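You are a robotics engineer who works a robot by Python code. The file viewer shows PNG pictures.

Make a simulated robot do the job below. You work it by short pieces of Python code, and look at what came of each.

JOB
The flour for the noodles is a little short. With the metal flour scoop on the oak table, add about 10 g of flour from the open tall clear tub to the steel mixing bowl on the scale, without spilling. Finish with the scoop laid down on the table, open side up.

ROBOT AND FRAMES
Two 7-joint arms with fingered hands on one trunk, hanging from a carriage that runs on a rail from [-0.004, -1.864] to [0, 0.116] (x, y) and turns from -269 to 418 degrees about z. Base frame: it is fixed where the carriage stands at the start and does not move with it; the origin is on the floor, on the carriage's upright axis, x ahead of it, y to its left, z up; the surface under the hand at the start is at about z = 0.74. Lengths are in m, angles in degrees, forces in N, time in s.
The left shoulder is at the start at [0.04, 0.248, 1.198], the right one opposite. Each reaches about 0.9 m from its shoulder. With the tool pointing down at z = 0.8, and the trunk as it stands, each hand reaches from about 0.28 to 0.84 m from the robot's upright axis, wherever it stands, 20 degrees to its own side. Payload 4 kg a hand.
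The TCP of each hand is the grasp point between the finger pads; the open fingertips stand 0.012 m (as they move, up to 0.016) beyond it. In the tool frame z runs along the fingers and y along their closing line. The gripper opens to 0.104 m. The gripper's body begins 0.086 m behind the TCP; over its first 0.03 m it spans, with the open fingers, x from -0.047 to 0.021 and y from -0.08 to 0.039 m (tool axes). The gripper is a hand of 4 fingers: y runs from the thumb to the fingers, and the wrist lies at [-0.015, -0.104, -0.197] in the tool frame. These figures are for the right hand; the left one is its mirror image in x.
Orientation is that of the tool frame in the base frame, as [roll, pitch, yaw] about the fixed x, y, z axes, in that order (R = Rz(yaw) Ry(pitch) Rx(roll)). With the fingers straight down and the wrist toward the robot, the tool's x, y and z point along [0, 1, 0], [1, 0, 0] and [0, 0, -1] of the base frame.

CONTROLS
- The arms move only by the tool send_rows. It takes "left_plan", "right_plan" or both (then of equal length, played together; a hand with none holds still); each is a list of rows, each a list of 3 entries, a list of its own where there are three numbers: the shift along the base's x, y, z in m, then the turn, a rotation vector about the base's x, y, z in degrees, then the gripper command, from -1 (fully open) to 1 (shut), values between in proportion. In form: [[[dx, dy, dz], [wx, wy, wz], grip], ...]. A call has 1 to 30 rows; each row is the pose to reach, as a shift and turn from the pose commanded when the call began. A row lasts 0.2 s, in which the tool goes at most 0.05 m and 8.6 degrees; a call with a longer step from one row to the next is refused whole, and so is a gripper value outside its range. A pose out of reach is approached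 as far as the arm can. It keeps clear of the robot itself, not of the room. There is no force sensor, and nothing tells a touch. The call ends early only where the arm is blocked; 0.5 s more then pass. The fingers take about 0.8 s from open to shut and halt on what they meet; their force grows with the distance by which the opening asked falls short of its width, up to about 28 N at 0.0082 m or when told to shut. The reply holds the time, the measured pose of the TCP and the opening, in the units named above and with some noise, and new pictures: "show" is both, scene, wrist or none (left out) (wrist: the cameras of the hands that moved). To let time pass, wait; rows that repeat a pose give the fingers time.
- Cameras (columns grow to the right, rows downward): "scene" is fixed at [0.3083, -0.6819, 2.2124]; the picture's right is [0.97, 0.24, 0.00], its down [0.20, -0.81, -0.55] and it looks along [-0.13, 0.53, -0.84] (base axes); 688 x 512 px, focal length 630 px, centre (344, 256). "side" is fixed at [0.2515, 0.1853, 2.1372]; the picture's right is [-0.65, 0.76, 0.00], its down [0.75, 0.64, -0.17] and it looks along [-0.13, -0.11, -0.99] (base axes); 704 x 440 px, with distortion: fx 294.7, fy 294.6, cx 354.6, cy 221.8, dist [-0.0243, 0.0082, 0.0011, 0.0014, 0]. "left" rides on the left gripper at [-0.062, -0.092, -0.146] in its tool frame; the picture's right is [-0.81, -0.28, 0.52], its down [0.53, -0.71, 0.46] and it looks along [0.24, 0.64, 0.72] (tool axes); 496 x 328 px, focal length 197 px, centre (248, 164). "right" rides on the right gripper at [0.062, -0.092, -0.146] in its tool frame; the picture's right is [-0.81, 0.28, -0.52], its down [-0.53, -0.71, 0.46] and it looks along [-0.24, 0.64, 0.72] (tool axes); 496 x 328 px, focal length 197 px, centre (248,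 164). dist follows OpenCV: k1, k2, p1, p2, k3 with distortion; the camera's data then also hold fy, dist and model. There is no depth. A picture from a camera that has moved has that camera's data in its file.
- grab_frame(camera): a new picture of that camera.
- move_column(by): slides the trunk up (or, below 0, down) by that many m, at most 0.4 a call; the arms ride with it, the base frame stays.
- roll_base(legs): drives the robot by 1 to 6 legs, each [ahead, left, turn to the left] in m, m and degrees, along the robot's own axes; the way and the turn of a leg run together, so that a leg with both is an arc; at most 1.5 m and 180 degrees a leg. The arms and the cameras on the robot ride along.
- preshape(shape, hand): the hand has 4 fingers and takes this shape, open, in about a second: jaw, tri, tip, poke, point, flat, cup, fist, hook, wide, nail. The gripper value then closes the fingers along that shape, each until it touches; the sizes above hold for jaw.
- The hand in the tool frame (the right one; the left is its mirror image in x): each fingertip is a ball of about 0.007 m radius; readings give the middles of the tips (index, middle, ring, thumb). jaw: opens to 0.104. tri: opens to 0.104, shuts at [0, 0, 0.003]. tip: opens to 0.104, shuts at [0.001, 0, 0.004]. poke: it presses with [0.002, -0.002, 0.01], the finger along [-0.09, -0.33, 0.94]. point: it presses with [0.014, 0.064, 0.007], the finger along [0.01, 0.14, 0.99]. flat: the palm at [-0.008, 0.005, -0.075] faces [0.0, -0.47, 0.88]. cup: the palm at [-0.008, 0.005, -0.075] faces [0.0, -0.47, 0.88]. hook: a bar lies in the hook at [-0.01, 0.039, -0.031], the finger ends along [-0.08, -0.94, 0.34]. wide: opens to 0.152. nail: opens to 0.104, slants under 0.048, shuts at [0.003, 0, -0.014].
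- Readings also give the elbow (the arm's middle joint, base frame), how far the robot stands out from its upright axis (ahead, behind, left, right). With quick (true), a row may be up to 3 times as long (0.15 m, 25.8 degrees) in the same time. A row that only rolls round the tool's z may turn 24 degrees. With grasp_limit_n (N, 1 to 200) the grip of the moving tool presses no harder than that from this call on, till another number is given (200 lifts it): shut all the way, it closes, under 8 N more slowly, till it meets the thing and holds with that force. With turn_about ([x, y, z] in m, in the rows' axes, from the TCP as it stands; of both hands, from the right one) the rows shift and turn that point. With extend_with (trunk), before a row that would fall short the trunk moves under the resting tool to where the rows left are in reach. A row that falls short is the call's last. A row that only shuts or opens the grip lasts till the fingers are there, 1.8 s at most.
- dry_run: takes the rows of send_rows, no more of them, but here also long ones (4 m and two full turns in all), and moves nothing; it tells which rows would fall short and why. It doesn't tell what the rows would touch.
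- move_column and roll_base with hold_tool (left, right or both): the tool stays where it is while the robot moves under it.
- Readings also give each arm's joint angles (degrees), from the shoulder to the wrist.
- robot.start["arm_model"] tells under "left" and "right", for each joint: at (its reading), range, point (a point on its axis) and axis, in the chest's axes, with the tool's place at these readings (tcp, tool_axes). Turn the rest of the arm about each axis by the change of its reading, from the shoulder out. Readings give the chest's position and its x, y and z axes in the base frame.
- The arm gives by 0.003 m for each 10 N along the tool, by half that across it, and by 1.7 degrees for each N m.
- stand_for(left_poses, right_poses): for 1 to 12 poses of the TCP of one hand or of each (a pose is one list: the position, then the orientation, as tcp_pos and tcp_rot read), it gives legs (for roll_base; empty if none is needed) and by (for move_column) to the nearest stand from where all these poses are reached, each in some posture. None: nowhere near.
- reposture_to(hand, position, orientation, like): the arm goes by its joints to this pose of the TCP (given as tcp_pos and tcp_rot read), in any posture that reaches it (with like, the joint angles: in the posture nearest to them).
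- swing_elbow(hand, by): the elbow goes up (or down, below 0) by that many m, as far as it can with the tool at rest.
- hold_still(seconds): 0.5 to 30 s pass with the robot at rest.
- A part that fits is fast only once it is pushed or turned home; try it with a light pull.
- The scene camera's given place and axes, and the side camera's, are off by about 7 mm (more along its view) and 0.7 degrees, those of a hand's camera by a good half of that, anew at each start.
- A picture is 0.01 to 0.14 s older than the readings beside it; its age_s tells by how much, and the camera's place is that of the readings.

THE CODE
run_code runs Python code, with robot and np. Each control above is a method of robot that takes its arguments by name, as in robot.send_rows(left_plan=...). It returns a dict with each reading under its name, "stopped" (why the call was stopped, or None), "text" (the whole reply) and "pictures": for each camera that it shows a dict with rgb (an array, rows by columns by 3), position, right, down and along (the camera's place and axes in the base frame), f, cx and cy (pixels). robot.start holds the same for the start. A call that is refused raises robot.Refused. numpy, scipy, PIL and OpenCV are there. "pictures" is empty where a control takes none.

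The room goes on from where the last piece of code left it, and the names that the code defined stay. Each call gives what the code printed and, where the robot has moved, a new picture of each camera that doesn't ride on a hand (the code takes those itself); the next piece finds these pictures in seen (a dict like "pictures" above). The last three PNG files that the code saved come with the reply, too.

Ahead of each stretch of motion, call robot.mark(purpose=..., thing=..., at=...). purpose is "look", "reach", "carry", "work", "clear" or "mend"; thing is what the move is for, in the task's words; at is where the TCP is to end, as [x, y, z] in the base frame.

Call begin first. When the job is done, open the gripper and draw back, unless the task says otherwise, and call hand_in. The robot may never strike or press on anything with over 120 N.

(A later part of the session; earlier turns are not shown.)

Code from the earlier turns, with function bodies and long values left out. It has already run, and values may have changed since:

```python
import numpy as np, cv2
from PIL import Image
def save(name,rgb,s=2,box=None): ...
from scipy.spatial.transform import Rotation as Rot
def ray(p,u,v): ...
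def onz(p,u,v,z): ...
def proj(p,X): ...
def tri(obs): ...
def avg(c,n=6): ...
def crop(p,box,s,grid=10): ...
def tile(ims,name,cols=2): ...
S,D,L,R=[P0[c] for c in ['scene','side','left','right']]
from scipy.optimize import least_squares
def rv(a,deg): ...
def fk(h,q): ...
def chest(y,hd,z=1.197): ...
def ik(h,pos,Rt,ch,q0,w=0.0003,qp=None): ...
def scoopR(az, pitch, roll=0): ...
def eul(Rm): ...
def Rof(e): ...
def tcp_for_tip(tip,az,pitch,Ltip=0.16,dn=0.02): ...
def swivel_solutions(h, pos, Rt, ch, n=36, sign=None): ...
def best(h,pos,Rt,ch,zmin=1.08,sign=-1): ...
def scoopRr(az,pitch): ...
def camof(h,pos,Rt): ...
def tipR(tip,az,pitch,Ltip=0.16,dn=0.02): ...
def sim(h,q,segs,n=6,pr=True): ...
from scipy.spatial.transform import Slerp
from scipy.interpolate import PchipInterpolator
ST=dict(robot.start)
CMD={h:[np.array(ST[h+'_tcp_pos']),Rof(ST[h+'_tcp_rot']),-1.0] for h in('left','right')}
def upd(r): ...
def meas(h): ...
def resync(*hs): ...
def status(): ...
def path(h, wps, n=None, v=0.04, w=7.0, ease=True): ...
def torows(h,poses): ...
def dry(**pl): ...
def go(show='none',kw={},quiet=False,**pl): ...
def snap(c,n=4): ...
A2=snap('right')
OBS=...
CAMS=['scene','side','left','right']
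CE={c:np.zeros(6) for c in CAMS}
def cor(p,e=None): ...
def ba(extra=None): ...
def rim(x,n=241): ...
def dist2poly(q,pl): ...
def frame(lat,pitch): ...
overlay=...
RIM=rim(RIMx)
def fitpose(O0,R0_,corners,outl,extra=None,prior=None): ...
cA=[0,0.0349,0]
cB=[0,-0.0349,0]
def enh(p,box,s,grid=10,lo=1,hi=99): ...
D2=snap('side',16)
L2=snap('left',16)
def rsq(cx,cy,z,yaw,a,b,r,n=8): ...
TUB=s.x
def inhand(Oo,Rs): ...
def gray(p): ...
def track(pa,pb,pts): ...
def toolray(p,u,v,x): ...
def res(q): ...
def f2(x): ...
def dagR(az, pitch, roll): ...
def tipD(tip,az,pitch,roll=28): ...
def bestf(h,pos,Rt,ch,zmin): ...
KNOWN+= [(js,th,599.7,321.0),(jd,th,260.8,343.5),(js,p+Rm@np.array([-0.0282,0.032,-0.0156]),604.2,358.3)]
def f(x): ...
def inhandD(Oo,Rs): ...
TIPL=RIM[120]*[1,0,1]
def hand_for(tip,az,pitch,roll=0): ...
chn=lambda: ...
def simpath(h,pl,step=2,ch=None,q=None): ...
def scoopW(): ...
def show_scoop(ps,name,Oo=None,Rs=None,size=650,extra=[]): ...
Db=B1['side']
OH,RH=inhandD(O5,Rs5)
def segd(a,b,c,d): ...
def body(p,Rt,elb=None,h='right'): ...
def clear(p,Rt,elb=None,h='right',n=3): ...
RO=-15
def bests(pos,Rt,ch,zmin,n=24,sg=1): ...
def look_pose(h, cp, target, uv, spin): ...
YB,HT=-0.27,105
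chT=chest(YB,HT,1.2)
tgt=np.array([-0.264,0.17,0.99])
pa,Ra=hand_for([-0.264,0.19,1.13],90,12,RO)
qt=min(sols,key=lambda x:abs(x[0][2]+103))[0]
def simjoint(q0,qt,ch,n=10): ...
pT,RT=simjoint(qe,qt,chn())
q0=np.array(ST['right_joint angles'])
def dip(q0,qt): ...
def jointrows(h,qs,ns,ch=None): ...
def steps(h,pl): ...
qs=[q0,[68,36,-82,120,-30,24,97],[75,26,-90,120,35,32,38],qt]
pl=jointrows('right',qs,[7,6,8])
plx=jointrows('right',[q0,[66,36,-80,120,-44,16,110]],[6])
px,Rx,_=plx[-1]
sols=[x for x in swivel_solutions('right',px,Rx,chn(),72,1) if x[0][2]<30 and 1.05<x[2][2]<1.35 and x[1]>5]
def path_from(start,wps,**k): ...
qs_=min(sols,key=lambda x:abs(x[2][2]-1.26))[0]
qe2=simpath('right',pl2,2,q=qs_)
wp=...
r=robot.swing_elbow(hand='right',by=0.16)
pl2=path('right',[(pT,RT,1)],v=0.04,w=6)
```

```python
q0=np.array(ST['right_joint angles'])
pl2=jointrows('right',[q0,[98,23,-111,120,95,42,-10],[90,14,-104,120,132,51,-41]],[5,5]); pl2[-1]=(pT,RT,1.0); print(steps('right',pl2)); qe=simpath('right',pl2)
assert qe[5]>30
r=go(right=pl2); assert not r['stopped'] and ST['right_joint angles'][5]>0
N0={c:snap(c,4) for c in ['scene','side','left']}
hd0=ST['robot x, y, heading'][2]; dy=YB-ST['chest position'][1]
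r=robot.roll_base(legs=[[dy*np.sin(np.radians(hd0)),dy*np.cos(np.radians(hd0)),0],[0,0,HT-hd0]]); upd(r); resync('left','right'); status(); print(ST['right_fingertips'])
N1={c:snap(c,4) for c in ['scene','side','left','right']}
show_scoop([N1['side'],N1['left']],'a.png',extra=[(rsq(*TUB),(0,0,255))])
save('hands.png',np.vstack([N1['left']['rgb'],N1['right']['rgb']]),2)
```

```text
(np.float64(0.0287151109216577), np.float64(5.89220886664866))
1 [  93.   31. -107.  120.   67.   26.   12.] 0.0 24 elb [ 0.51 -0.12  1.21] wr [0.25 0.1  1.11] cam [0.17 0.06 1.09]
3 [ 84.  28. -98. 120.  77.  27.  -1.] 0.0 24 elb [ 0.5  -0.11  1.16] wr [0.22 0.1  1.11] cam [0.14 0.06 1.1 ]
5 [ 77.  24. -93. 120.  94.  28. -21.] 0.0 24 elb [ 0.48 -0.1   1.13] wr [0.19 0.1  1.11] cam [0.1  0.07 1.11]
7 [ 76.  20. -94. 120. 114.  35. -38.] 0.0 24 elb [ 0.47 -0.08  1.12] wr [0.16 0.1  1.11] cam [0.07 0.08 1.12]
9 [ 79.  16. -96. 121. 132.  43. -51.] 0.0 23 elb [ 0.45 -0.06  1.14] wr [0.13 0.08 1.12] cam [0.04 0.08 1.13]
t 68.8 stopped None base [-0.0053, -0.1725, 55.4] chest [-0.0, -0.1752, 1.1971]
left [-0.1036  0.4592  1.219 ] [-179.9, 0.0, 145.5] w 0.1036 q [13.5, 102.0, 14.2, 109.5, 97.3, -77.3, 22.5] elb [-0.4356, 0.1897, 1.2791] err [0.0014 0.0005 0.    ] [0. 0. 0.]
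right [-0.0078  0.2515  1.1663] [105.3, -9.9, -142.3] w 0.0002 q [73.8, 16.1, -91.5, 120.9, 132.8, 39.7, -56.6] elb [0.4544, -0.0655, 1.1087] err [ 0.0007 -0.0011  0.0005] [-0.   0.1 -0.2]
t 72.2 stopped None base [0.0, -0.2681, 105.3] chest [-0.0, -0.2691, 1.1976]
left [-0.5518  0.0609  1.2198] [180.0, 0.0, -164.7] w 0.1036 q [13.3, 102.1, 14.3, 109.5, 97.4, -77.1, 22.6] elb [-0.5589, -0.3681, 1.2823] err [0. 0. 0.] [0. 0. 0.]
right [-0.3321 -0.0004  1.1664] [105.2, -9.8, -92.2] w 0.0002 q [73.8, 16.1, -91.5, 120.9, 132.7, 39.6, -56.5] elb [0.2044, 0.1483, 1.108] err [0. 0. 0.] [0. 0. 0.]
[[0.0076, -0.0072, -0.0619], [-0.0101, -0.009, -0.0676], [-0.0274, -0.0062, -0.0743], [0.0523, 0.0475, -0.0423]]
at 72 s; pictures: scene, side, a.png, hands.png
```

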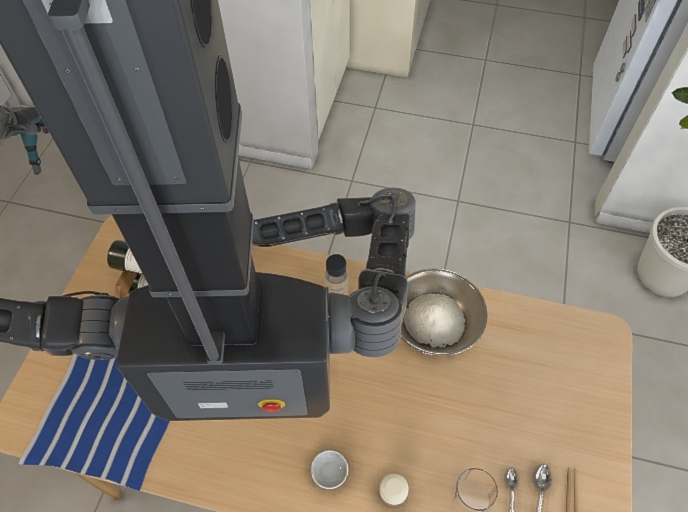

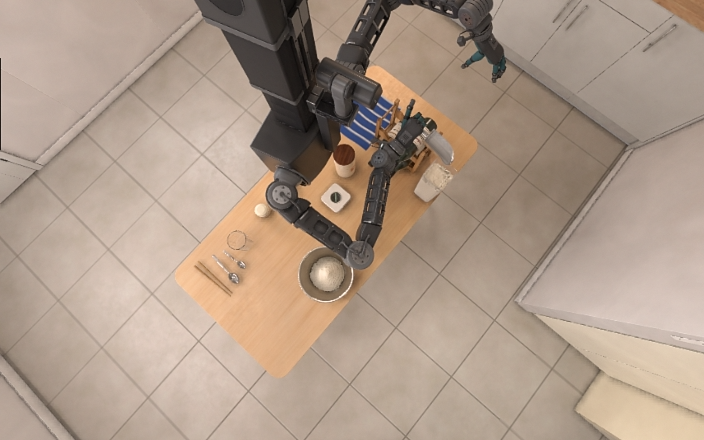

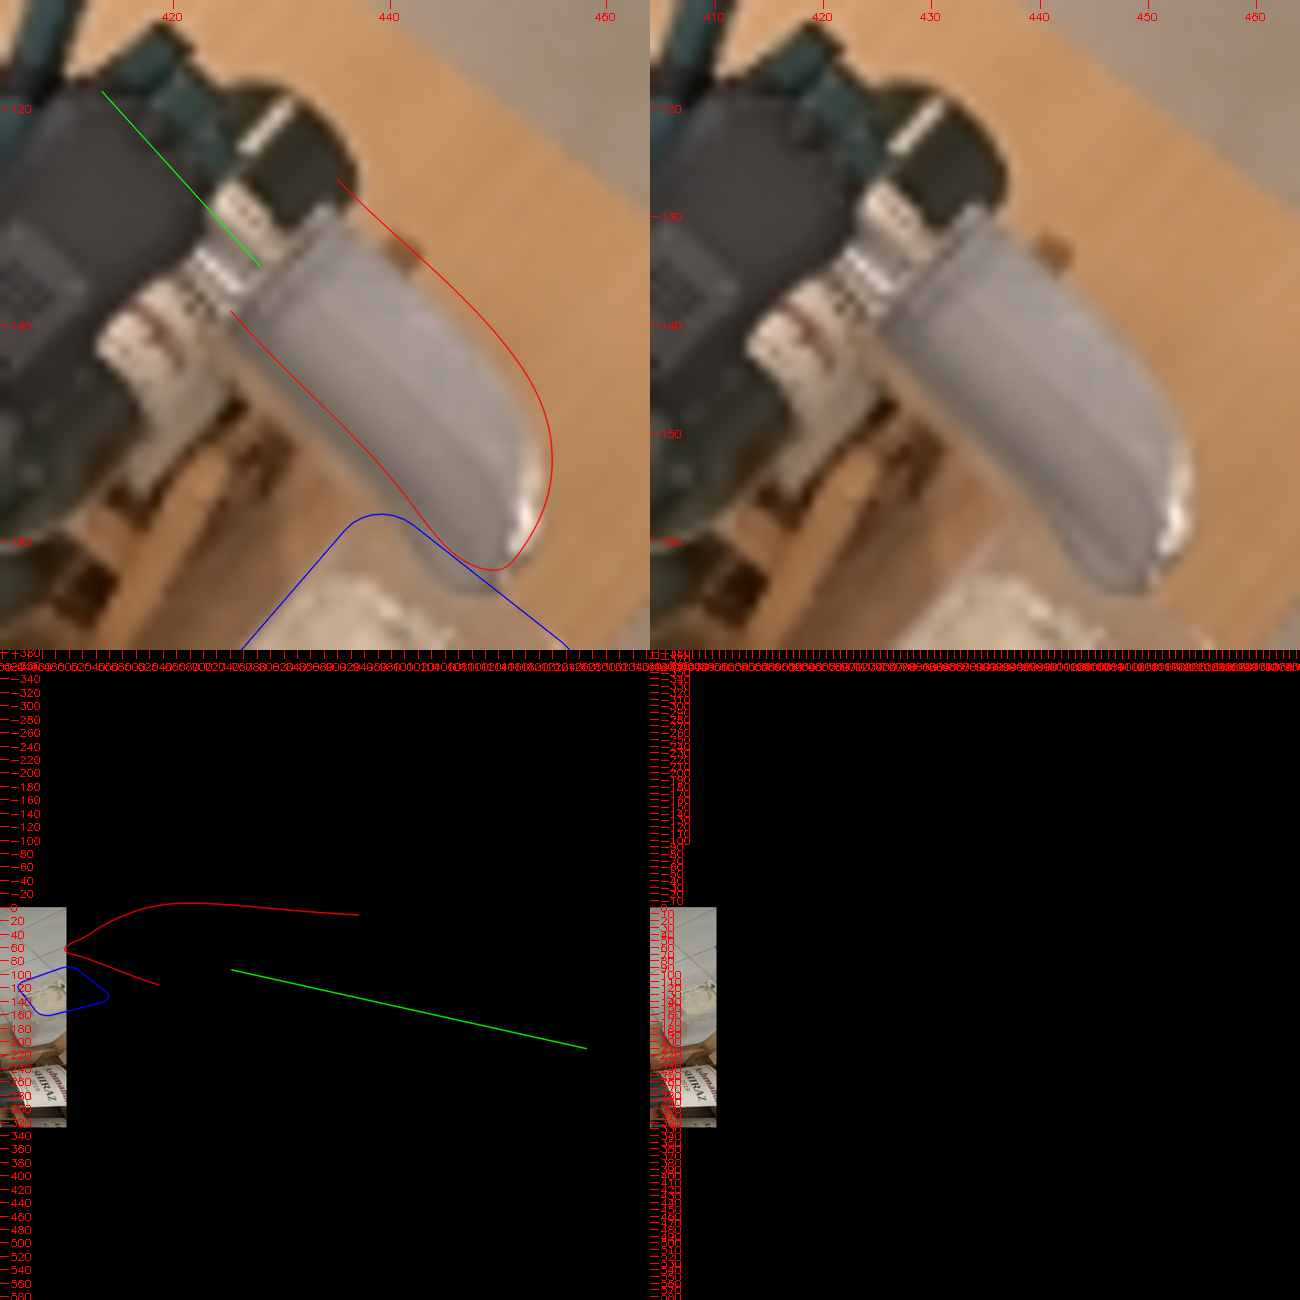

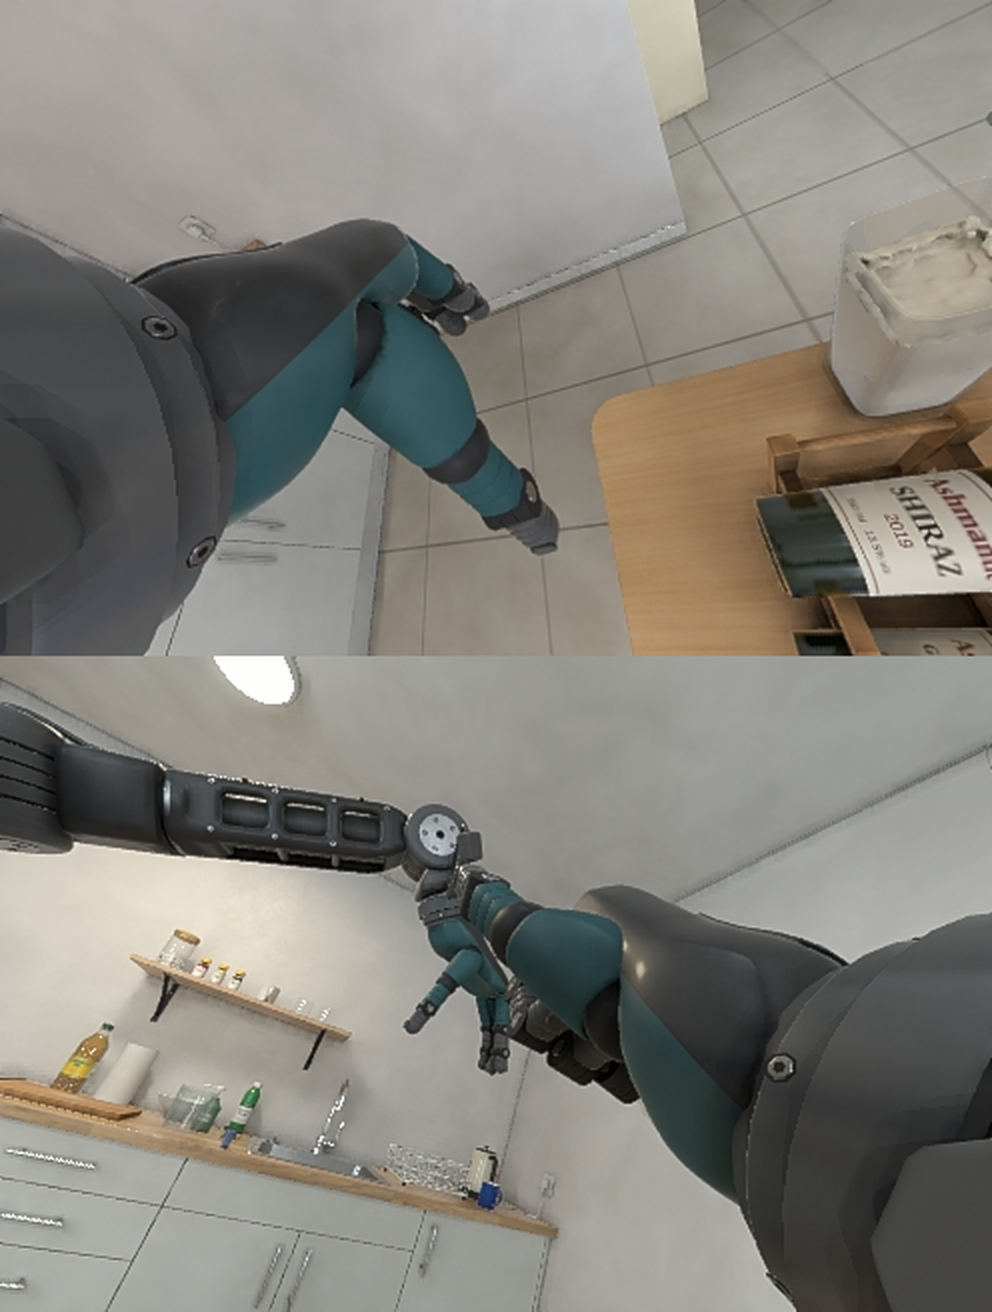

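```python
robot.mark(purpose='reach',thing='open tall clear tub',at=list(map(float,CMD['right'][0])))
r=robot.swing_elbow(hand='right',by=0.09); upd(r); print(r['stopped'],ST['right_joint angles'],ST['right_elbow'])
pv1,Rv1=look_pose('left',np.array((-0.455,0.195,1.105)),tgt,(398,185),0)
ft=pv1+np.array(ST['left_fingertips'])@Rv1.T; print(pv1,eul(Rv1),ft)
pL,RL,_=CMD['left']; Rmid=Slerp([0,1],Rot.from_matrix([RL,Rv1]))(0.6).as_matrix()
plL=path('left',[([-0.43,0.26,1.12],Rmid,-1),(pv1,Rv1,-1)],v=0.04,w=7); simpath('left',plL,3)
pd0,Rd0=hand_for([-0.266,0.195,1.035],90,42,RO)
plR=path('right',[(pd0,Rd0,1)],n=len(plL)); simpath('right',plR,3)
r=dry(left=plL,right=plR)
```

```text
None [88.5, 14.4, -102.7, 120.8, 131.9, 49.7, -43.3] [0.1935, 0.1584, 1.1827]
[-0.3167  0.2897  1.0305] [143.3842  11.1863 107.1741] [[-0.2708  0.304   1.0633]
 [-0.274   0.3206  1.0604]
 [-0.2809  0.3373  1.0605]
 [-0.3588  0.2688  0.9949]]
2 [ -0. 108.  20. 105. 106. -64.  15.] 0.0 39 elb [-0.55 -0.35  1.31] wr [-0.55 -0.01  1.4 ] cam [-0.47  0.02  1.35]
5 [-28. 115.  35.  94. 129. -48. -11.] 0.0 32 elb [-0.55 -0.28  1.32] wr [-0.56  0.07  1.35] cam [-0.48  0.08  1.31]
8 [-54. 121.  52.  83. 152. -48. -41.] 0.0 12 elb [-0.55 -0.21  1.29] wr [-0.57  0.14  1.28] cam [-0.48  0.12  1.26]
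11 [-66. 126.  59.  78. 164. -51. -62.] 0.219 0 elb [-0.54 -0.17  1.27] wr [-0.54  0.18  1.23] cam [-0.48  0.15  1.19]
14 [-66. 132.  56.  83. 164. -49. -71.] 0.739 0 elb [-0.53 -0.14  1.28] wr [-0.48  0.2   1.21] cam [-0.46  0.19  1.12]
16 [-66. 133.  56.  84. 164. -48. -73.] 0.844 0 elb [-0.52 -0.14  1.28] wr [-0.46  0.2   1.21] cam [-0.46  0.2   1.1 ]
2 [  88.   14. -102.  120.  133.   49.  -42.] 0.0 24 elb [0.19 0.16 1.18] wr [-0.11 -0.    1.12] cam [-0.17 -0.07  1.13]
5 [  86.   15. -101.  120.  135.   49.  -38.] 0.0 24 elb [0.2  0.16 1.17] wr [-0.11  0.    1.11] cam [-0.17 -0.07  1.14]
8 [ 84.  16. -99. 119. 138.  49. -35.] 0.0 25 elb [0.2  0.16 1.16] wr [-0.11  0.01  1.12] cam [-0.17 -0.06  1.15]
11 [ 83.  16. -98. 119. 140.  48. -31.] 0.0 24 elb [0.21 0.16 1.15] wr [-0.12  0.02  1.12] cam [-0.17 -0.05  1.16]
14 [ 82.  17. -97. 118. 143.  47. -29.] 0.0 21 elb [0.21 0.16 1.15] wr [-0.12  0.02  1.12] cam [-0.17 -0.04  1.16]
16 [ 82.  17. -96. 118. 144.  47. -28.] 0.0 20 elb [0.21 0.16 1.15] wr [-0.12  0.02  1.12] cam [-0.17 -0.04  1.17]
left hand would fall short: row 12, 13, 14, 15, 16, 17 (row 12: joint 1, 5 at its end (1 is at the shoulder); short by 0.027 m and 7.0 degrees; another posture of the arm reaches the last pose; with extend_with the robot looks for a place from which the rows are in reach)
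left fingertips at the last pose, as now bent (base frame): [[-0.271, 0.305, 1.062], [-0.274, 0.321, 1.059], [-0.281, 0.337, 1.059], [-0.359, 0.27, 0.993]]
right fingertips at the last pose, as now bent (base frame): [[-0.271, 0.049, 1.175], [-0.264, 0.062, 1.164], [-0.258, 0.077, 1.156], [-0.306, 0.046, 1.239]]
at 73 s; pictures: scene, side
```

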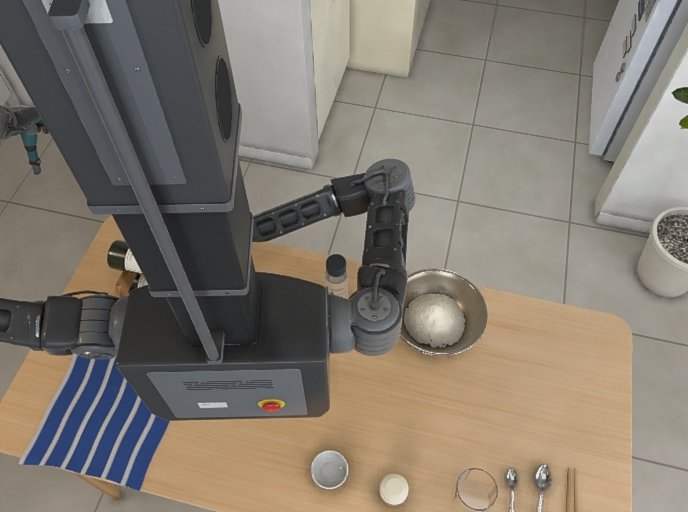

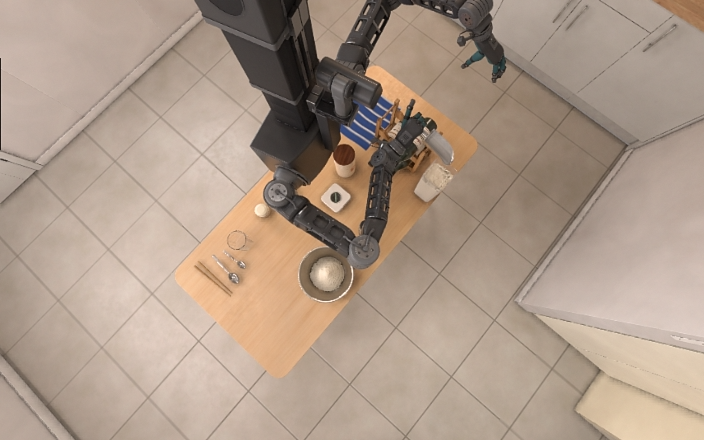

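```python
ch=chn(); b=best('left',pv1,Rv1,ch,1.1,-1); print(b)
qL0=np.array(ST['left_joint angles']); qLt=b[0]; c,Rc=ch
tipsL=np.array(ST['left_fingertips'])
for s in np.linspace(0,1,11):
    p,Rq,pts_=fk('left',qL0+(qLt-qL0)*s); pw=Rc@p+c; Rw=Rc@Rq; ft=pw+tipsL@Rw.T
    print(round(s,1),pw.round(2),'tips',ft[[0,3]].round(2).tolist(),'wr',(Rc@pts_[5]+c).round(2),'elb',(Rc@pts_[3]+c).round(2))
```

```text
(array([ 69.6439,  37.3064, -62.7122,  56.6056, 141.4841, -77.8607, -71.7335]), np.float64(22.515948871559203), array([-0.4879, -0.0894,  1.1155]))
0.0 [-0.55  0.06  1.22] tips [[-0.56, 0.12, 1.21], [-0.54, 0.0, 1.22]] wr [-0.54 -0.04  1.41] elb [-0.56 -0.37  1.28]
0.1 [-0.57  0.06  1.19] tips [[-0.57, 0.12, 1.18], [-0.56, 0.0, 1.19]] wr [-0.59 -0.04  1.38] elb [-0.57 -0.36  1.24]
0.2 [-0.57  0.07  1.16] tips [[-0.57, 0.13, 1.15], [-0.57, 0.01, 1.15]] wr [-0.63 -0.03  1.34] elb [-0.57 -0.35  1.2 ]
0.3 [-0.57  0.09  1.12] tips [[-0.56, 0.14, 1.12], [-0.57, 0.03, 1.12]] wr [-0.66 -0.02  1.3 ] elb [-0.57 -0.33  1.17]
0.4 [-0.55  0.11  1.09] tips [[-0.53, 0.16, 1.1], [-0.56, 0.05, 1.09]] wr [-0.67  0.01  1.25] elb [-0.57 -0.31  1.14]
0.5 [-0.53  0.14  1.07] tips [[-0.5, 0.19, 1.08], [-0.55, 0.08, 1.06]] wr [-0.67  0.05  1.21] elb [-0.57 -0.28  1.12]
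0.6 [-0.49  0.17  1.05] tips [[-0.46, 0.22, 1.07], [-0.52, 0.12, 1.03]] wr [-0.66  0.09  1.18] elb [-0.56 -0.24  1.11]
0.7 [-0.45  0.2   1.04] tips [[-0.42, 0.24, 1.06], [-0.48, 0.16, 1.01]] wr [-0.64  0.14  1.15] elb [-0.55 -0.2   1.1 ]
0.8 [-0.41  0.23  1.03] tips [[-0.37, 0.26, 1.06], [-0.44, 0.2, 1.0]] wr [-0.6   0.18  1.13] elb [-0.53 -0.16  1.1 ]
0.9 [-0.36  0.26  1.03] tips [[-0.32, 0.29, 1.06], [-0.4, 0.23, 1.0]] wr [-0.56  0.22  1.12] elb [-0.51 -0.13  1.1 ]
1.0 [-0.32  0.29  1.03] tips [[-0.27, 0.3, 1.06], [-0.36, 0.27, 0.99]] wr [-0.52  0.26  1.12] elb [-0.49 -0.09  1.12]
at 73 s; pictures: none, as the robot has not moved
```

```python
robot.mark(purpose='look',thing='open tall clear tub',at=list(map(float,pv1)))
r=robot.reposture_to(hand='left',position=list(map(float,pv1)),orientation=list(map(float,eul(Rv1))),like=list(map(float,qLt))); upd(r); print(r['stopped']); CMD['left'][0]=pv1; CMD['left'][1]=Rv1
Q0={c:snap(c,4) for c in ['side','left']}
robot.mark(purpose='reach',thing='open tall clear tub',at=list(map(float,pd0)))
go(right=path('right',[(pd0,Rd0,1)],v=0.02,w=4.5)); print(ST['right_fingertips'])
Q1={c:snap(c,6) for c in ['side','left']}
Oo,Rs=scoopW()
Image.fromarray(overlay(Q1['left'],[(Oo+RIM@Rs.T,(255,0,0)),(rsq(*TUB),(0,0,255))],4,(240,0,496,328))).save('a.png')
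Image.fromarray(crop(Q0['left'],(240,0,496,328),4,20)).save('b.png')
```

```text
None
t 78.4 stopped None base [0.0001, -0.2681, 105.3] chest [-0.0002, -0.2689, 1.1959]
left [-0.3161  0.2891  1.0319] [143.5, 11.2, 107.2] w 0.1036 q [68.6, 37.0, -60.0, 57.0, 139.3, -78.4, -70.5] elb [-0.4872, -0.0904, 1.1108] err [ 0.0006 -0.0006  0.0014] [-0.   0.1  0. ]
right [-0.333   0.0514  1.1613] [106.7, -40.0, -93.0] w 0.0002 q [82.2, 17.2, -96.2, 118.3, 144.2, 47.1, -27.7] elb [0.2089, 0.1586, 1.1474] err [0.0005 0.0014 0.0005] [-0.2  0.2  0. ]
[[0.0076, -0.0072, -0.0619], [-0.0101, -0.009, -0.0676], [-0.0274, -0.0062, -0.0743], [0.0523, 0.0475, -0.0423]]
at 78 s; pictures: scene, side, a.png, b.png
```

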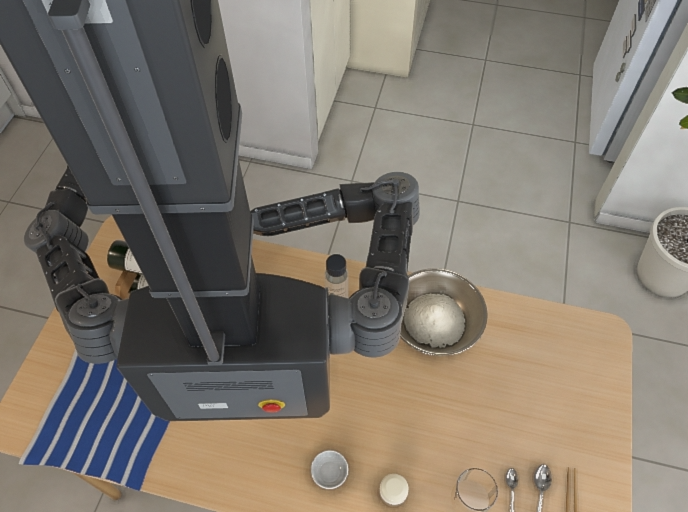

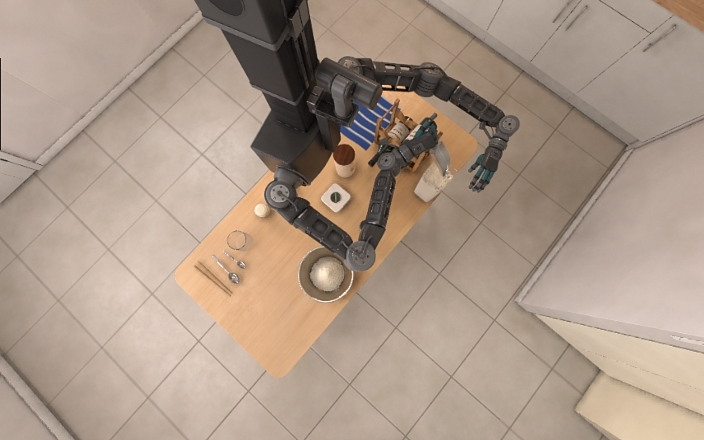

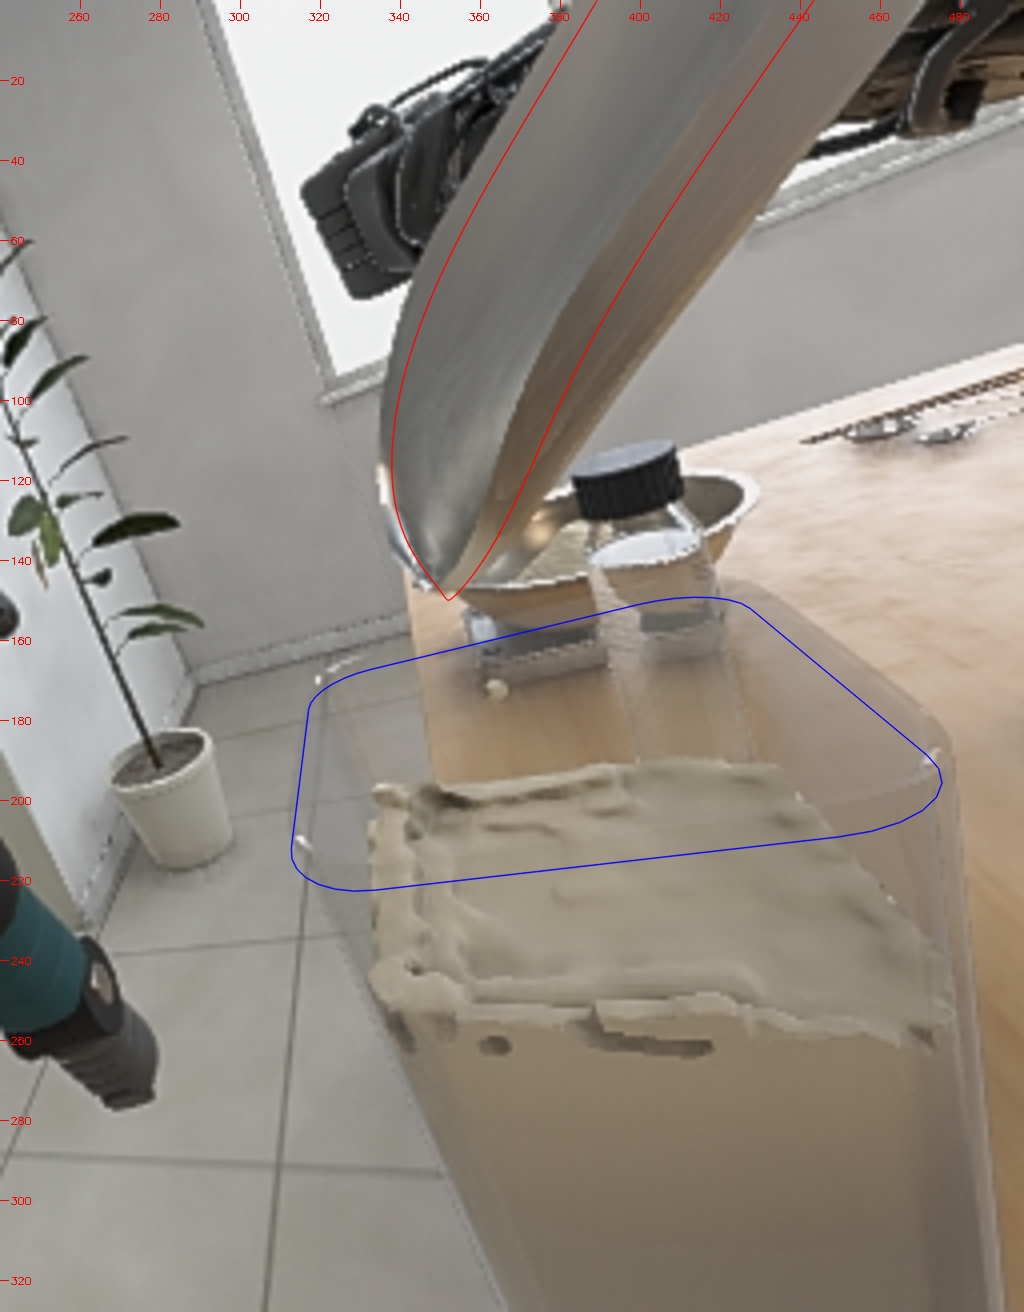

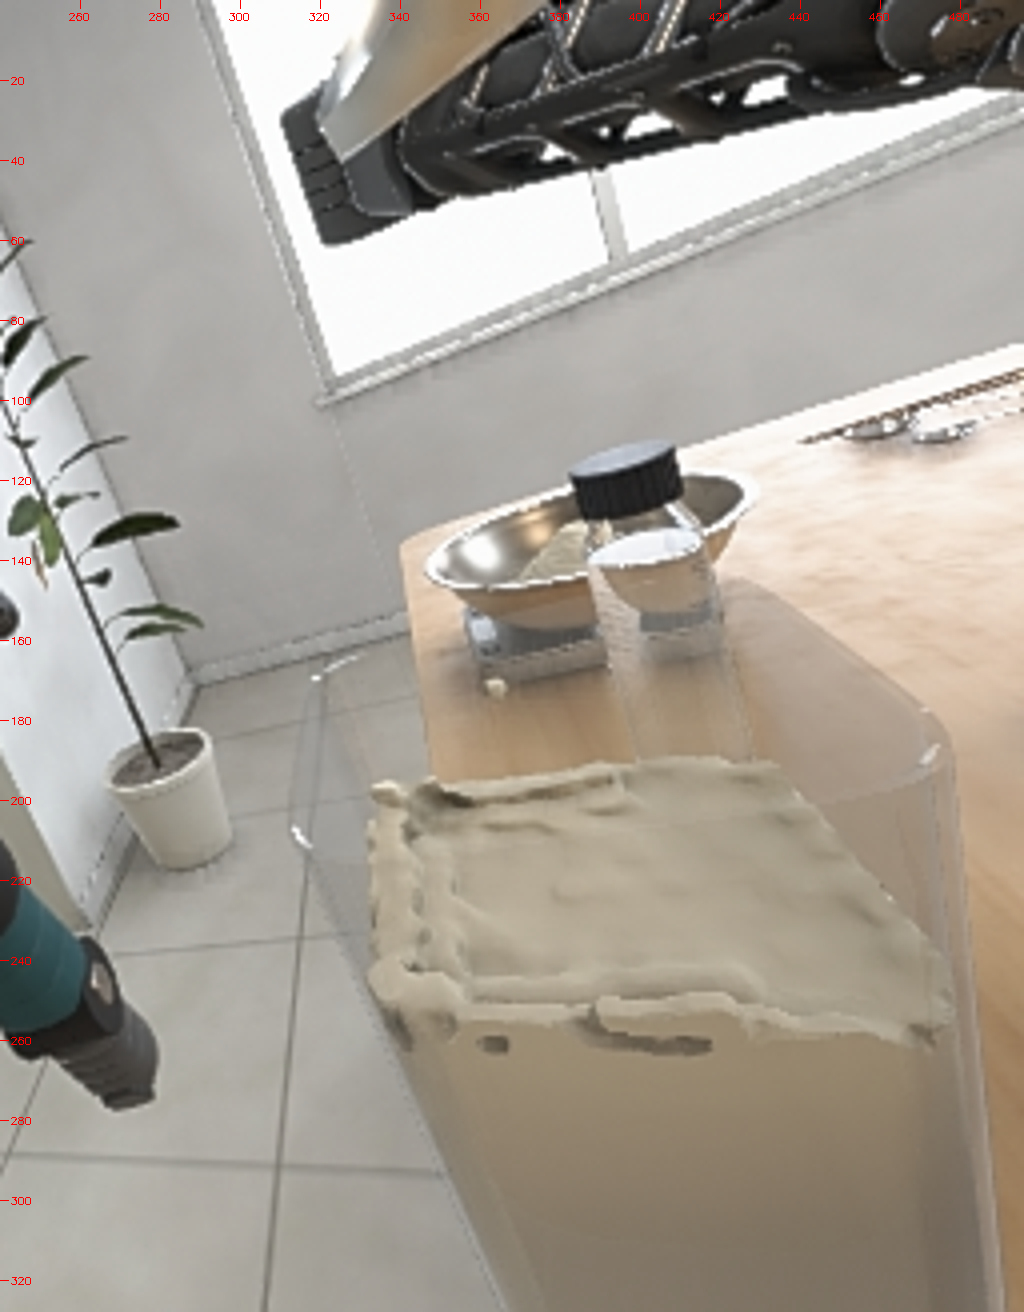

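```python
ql=snap('left',16)
Image.fromarray(enh(ql,(300,130,496,280),7,10,3,97)).save('a.png')
tile([enh(N1['left'],(405,80,496,215),7,10,3,99),enh(Q1['side'],(415,125,470,205),11,10,3,99)],'b.png')
Image.fromarray(enh(ql,(320,0,480,160),7,10,10,85)).save('c.png')
```

```text
at 78 s; pictures: a.png, b.png, c.png
```

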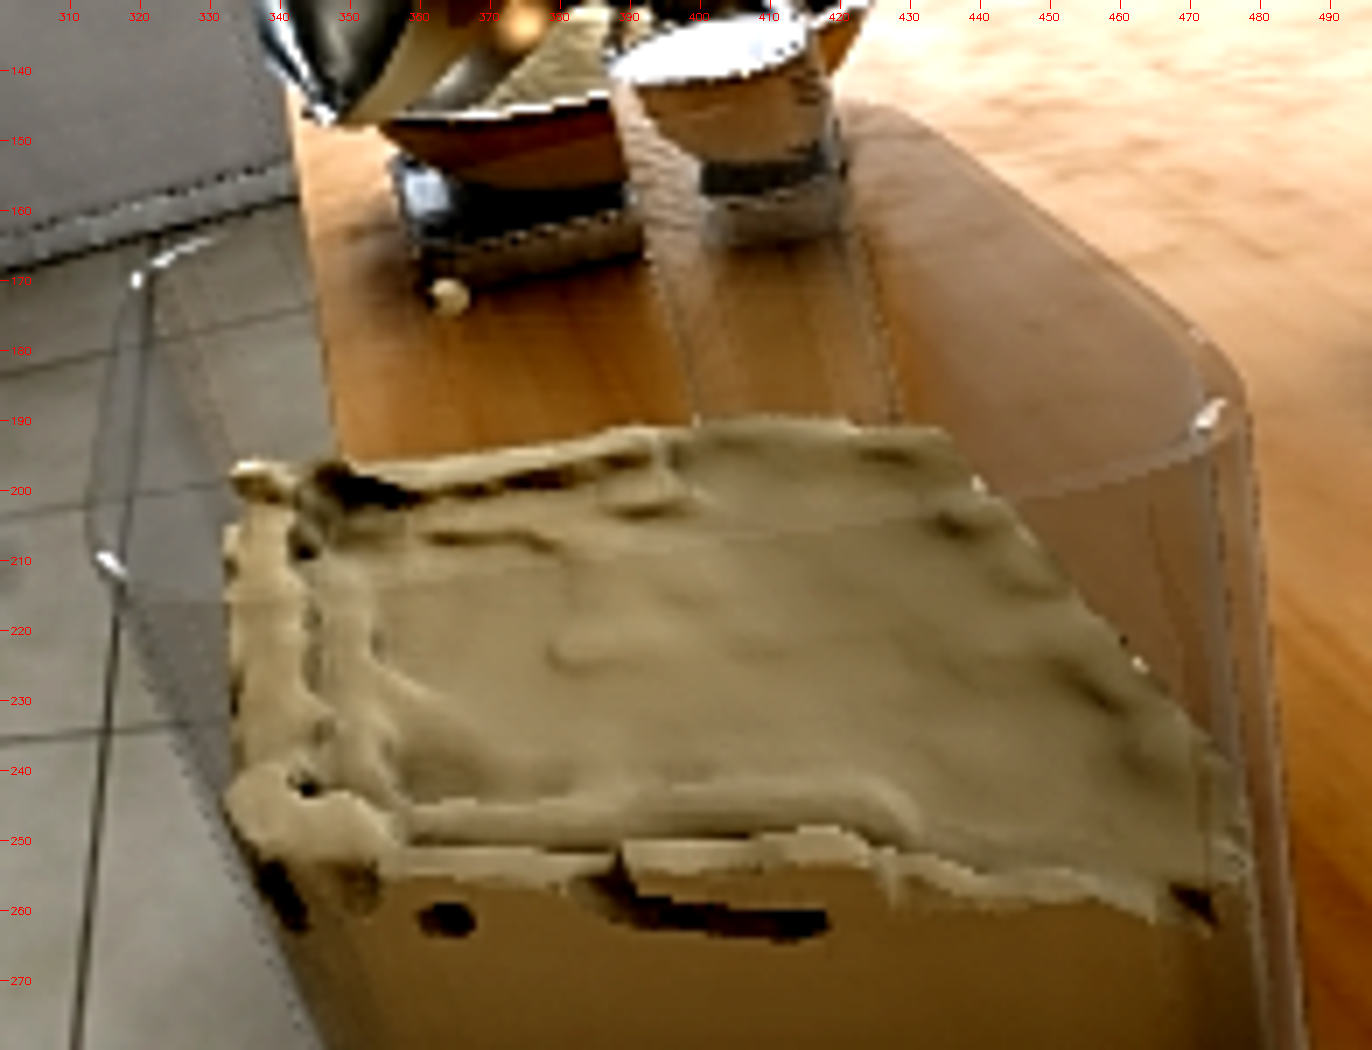

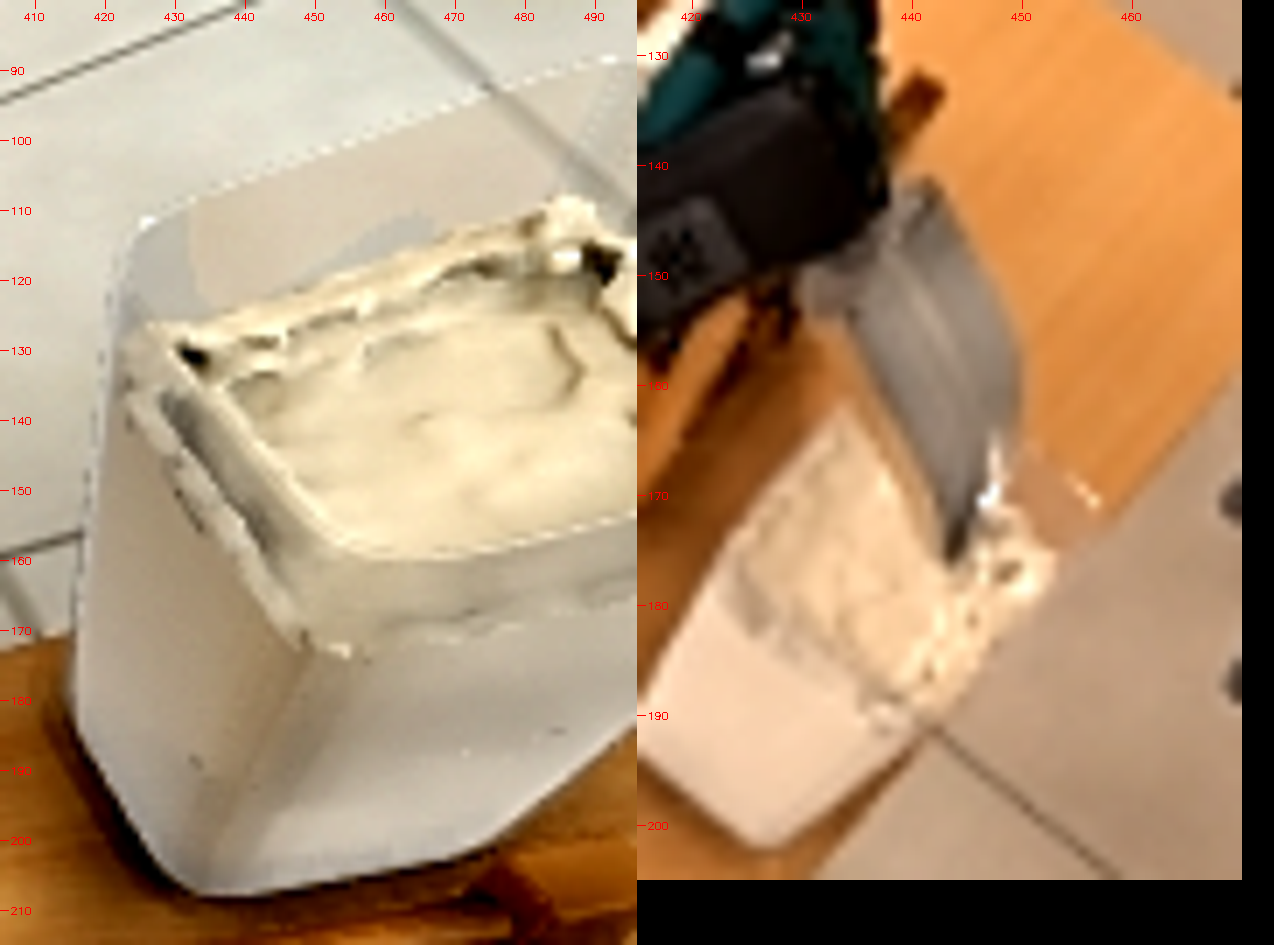

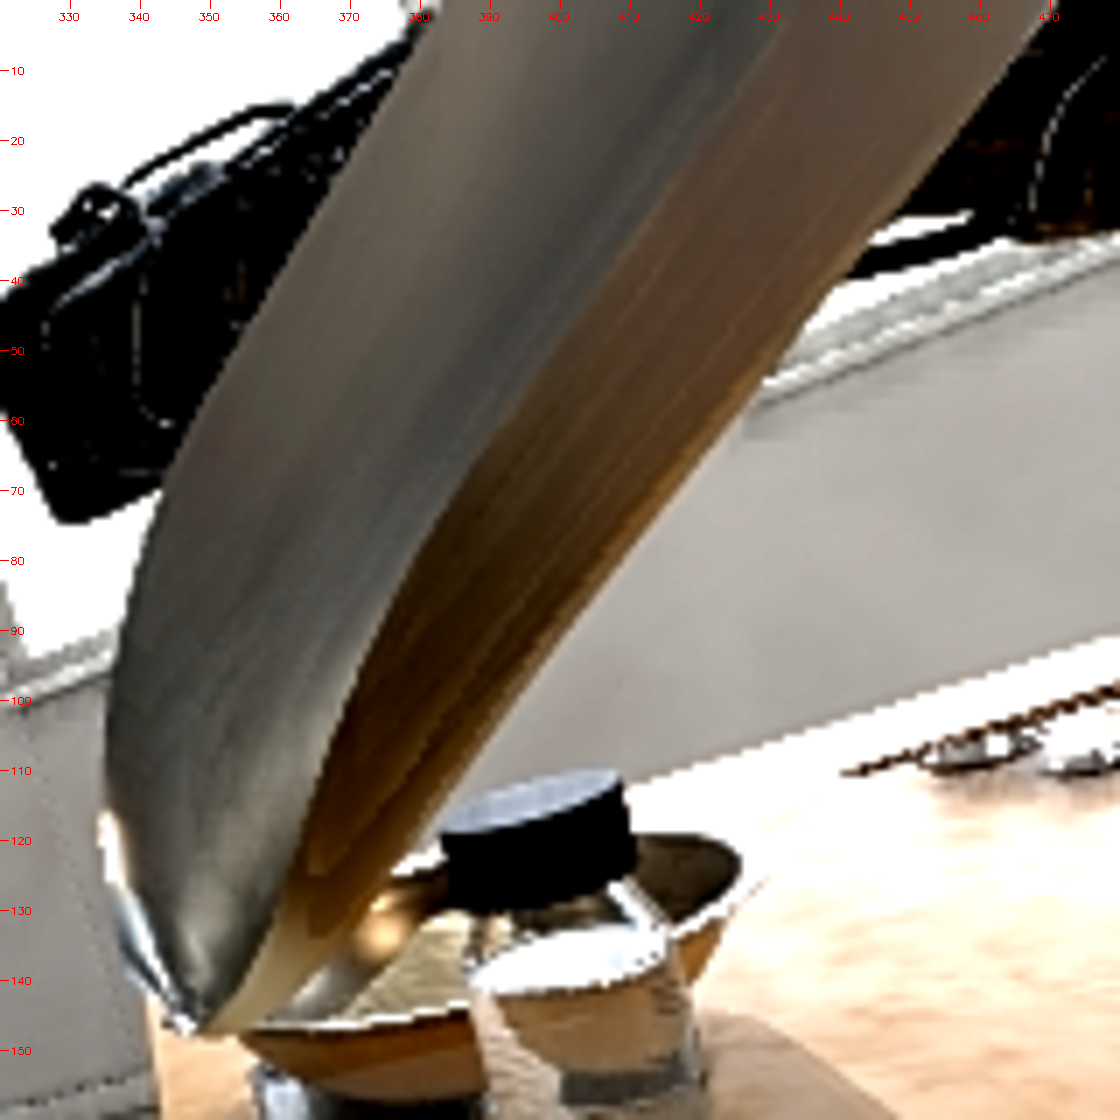

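```python
nl=N1['left']; qd=Q1['side']
print('speck',tri([(cor(ql),364,172),(cor(L2),483.5,312)]), onz(cor(ql),364,172,0.74))
o,d=ray(cor(ql),364,172); print('on +x wall',o+d*(-0.213-o[0])/d[0])
OBS['hole']=[(S,203.8,192.5),(D,448.8,176.7),(L2,416.5,301),(nl,432.3,130.7),(ql,343.5,242.5)]
OBS['cap']=[(S,336.5,263),(D,365.7,226),(A2,436.2,92.5),(ql,395.8,114.5)]
OBS['ch2'].append((ql,440,110.5))
OBS['post']=[(Db,440,133),(S,135,224),(nl,391.5,222)]
pL,RL=meas('left'); ftL=pL+np.array(ST['left_fingertips'])@RL.T; print(proj(cor(ql),ftL))
tubobs=[(S,[(183.3,196.5),(187,188),(191.5,179.5),(194.5,176),(199,174.7),(210,176.7),(222,178.8),(227,180),(181.6,202),(183.5,207),(187,209.5),(200,211.5),(215,213.3)]),
(D2,[(435,160),(439,157.7),(442,158.7),(449,164),(455.5,169.3),(457.3,173),(455,177),(450,182.5)]),
(L2,[(407,290.5),(422,280),(438,270),(455,260.3),(466,257.5),(475,259.3),(486,265.5),(495,272),(400.7,298),(403,306),(410,316),(418,327)]),
(nl,[(426,111),(445,104),(470,95),(492,88),(422,117),(423.5,124),(432,135),(446,152),(455,159),(465,160),(480,157),(494,153.5)]),
(ql,[(319.5,169),(323,166.5),(329,164),(316.5,178),(313.5,193),(312.3,203),(315,210),(325,215),(335,216),(385,208.5),(420,205),(445,201),(462,196.5),(472,191),(476,186),(474.5,181),(465,173),(450,162),(436,150.5),(428,146),(421,144.7)])]
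def ba2():
    names=list(OBS); X0=np.array([tri([(cor(p),u,v) for p,u,v in OBS[n]])[0] for n in names])
    def f(x):
        E={c:x[6*i:6*i+6] for i,c in enumerate(CAMS)}; X=x[31:].reshape(-1,3); o=[]; cc={}
        def C(p):
            if id(p) not in cc: cc[id(p)]=cor(p,E[p['cam']])
            return cc[id(p)]
        for n,Xi in zip(names,X):
            for p,u,v in OBS[n]: o+=list((proj(C(p),Xi)[0]-[u,v])/0.7)
        for p,Xi,u,v in KNOWN: o+=list((proj(C(p),Xi)[0]-[u,v])/1.0)
        for c in CAMS:
            k=1 if c in('scene','side') else 0.55
            o+=list(E[c][:3]/(0.006*k))+list(E[c][3:]/np.radians(0.55*k))
        Xr=rsq(*(x[24:31]*[1,1,1,100,1,1,1]))
        for p,l in tubobs:
            pl=proj(C(p),Xr); o+=[dist2poly(np.array(q),pl)/1.0 for q in l]
        return np.array(o)
    s=least_squares(f,np.r_[np.concatenate([CE[c] for c in CAMS]),TUB/[1,1,1,100,1,1,1],X0.ravel()],loss='soft_l1',f_scale=2,x_scale=0.01,max_nfev=25)
    for i,c in enumerate(CAMS): CE[c]=s.x[6*i:6*i+6]; print(c,CE[c][:3],np.degrees(CE[c][3:]).round(2))
    PT=dict(zip(names,s.x[31:].reshape(-1,3)))
    for n in ['hole','cap','ch2','post']: print(n,PT[n],[ (proj(cor(p),PT[n])[0]-[u,v]).round(1).tolist() for p,u,v in OBS[n]])
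    print(s.fun[-sum(len(l) for p,l in tubobs):].round(1))
    return PT,s.x[24:31]*[1,1,1,100,1,1,1]
PT,TUB=ba2(); print(TUB)
Oo,Rs=scoopW()
O6,Rs6=fitpose(Oo,Rs,[(qd,cA,(441.5,141)),(qd,cB,(434,152.5))],
 [(ql,[(380,3),(368,25),(356,46),(346,63),(339.5,80),(335.5,98),(334.3,113),(335.5,128),(339,138),(347,147.3),(354,142),(359.5,132),(364,116),(370,97),(380,78),(395,56),(412,31),(430,6)]),
  (qd,[(446,148),(449,155),(450,161),(448.5,168),(444,176),(441,168),(437.5,160)])],prior=np.array([.006,.006,.006,.1,.1,.1]))
print(O6-Oo,eul(Rs6),'tip',O6+Rs6@TIPL); _=inhandD(O6,Rs6)
def hull(n=-1):
    return np.array([[s_,0.0355*np.sin(a),0.003-0.0355*np.cos(a)] for a in np.radians([0,15,30]) for s_ in (0,0.1)])
ex=[(rsq(*TUB),(0,0,255))]+[(O6+hull()[i:i+2]@Rs6.T,(0,255,0)) for i in (0,2,4)]
Image.fromarray(overlay(ql,[(O6+RIM@Rs6.T,(255,0,0))]+ex,4.5,(280,0,496,280))).save('a.png')
show_scoop([qd],'b.png',O6,Rs6,extra=ex[:1])
```

```text
speck (array([-0.2539,  0.1915,  1.0012]), [0.0009, 0.0009]) [0.2671 0.1835 0.74  ]
on +x wall [-0.213   0.1901  0.9808]
[[238.2047 153.6852]
 [226.4066 161.0944]
 [212.2784 167.2287]
 [269.3731 264.4733]]
scene [-0.0008 -0.0004 -0.0116] [ 0.09 -0.3   0.09]
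side [-0.0022 -0.0012 -0.0059] [-0.34 -0.41 -0.16]
left [ 0.0028  0.0034 -0.0043] [ 0.39 -0.03  0.03]
right [ 0.0027 -0.0008 -0.0017] [-0.05 -0.34 -0.18]
hole [-0.2983  0.2225  0.9529] [[0.2, -0.9], [0.4, 0.2], [-0.6, -0.4], [0.3, 0.0], [1.1, -0.1]]
cap [0.0892 0.09   0.9537] [[-0.1, 0.6], [-0.3, -0.5], [0.3, 0.0], [-0.5, 0.1]]
ch2 [ 0.7094 -0.1892  0.7414] [[0.2, -0.1], [-0.4, 0.3], [-0.1, 0.3], [-0.5, -0.4], [-0.1, 0.6], [0.0, 0.1], [0.3, 0.2], [0.8, -0.1]]
post [-0.4237  0.076   0.9632] [[0.7, 0.5], [-0.7, 0.4], [0.3, -0.2]]
[-0.1  0.4  0.3  0.6  0.5  0.1  0.4  0.2 -0.7  0.3  1.5  0.8  0.1 -0.6 -0.4 -0.3 -0.1 -0.1  0.4  0.3  0.1 -0.6  0.2  0.1 -0.6  0.3  0.4 -0.3 -0.1  1.2 -0.2
 -1.3 -0.4  0.3 -0.2 -0.1  0.5 -0.1  0.8  0.8  0.1  0.8  0.  -0.5 -0.4  0.2  0.3  0.  -0.5  0.2 -0.  -1.2 -0.4  0.6 -0.3  0.7  0.  -0.5 -0.4  0.2  0.1  0.1
 -0.2  0.5 -0.4 -0.8]
[-0.2664  0.184   0.9997 -0.4821  0.0539  0.0536  0.0205]
res [ 1.4  0.1  1.   1.9 -0.2  0.4  0.2 -1.  -0.6  0.3  0.7  0.1 -0.7  0.3 -2.  -2.   0.2  2.2  2.   0.4 -0.3 -1.3  0.1  0.2  0.2 -0.1 -0.1 -0.   0.1 -0.3  0.4
 -0.1 -0.1 -0.4 -0.2]
[-0.0018  0.0027 -0.0006] [-17.7704  42.4855  86.9469] tip [-0.2619  0.1978  1.0341]
O in tool [-0.0691  0.014  -0.0613] hand needs (roll,pitch,yaw) for a level scoop [91.1 -2.4 -0.7] tip [-0.1966 -0.0192 -0.0603] handle [[-0.0685 -0.0004 -0.0616]
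 [ 0.0071  0.0107 -0.0624]]
at 78 s; pictures: a.png, b.png
```

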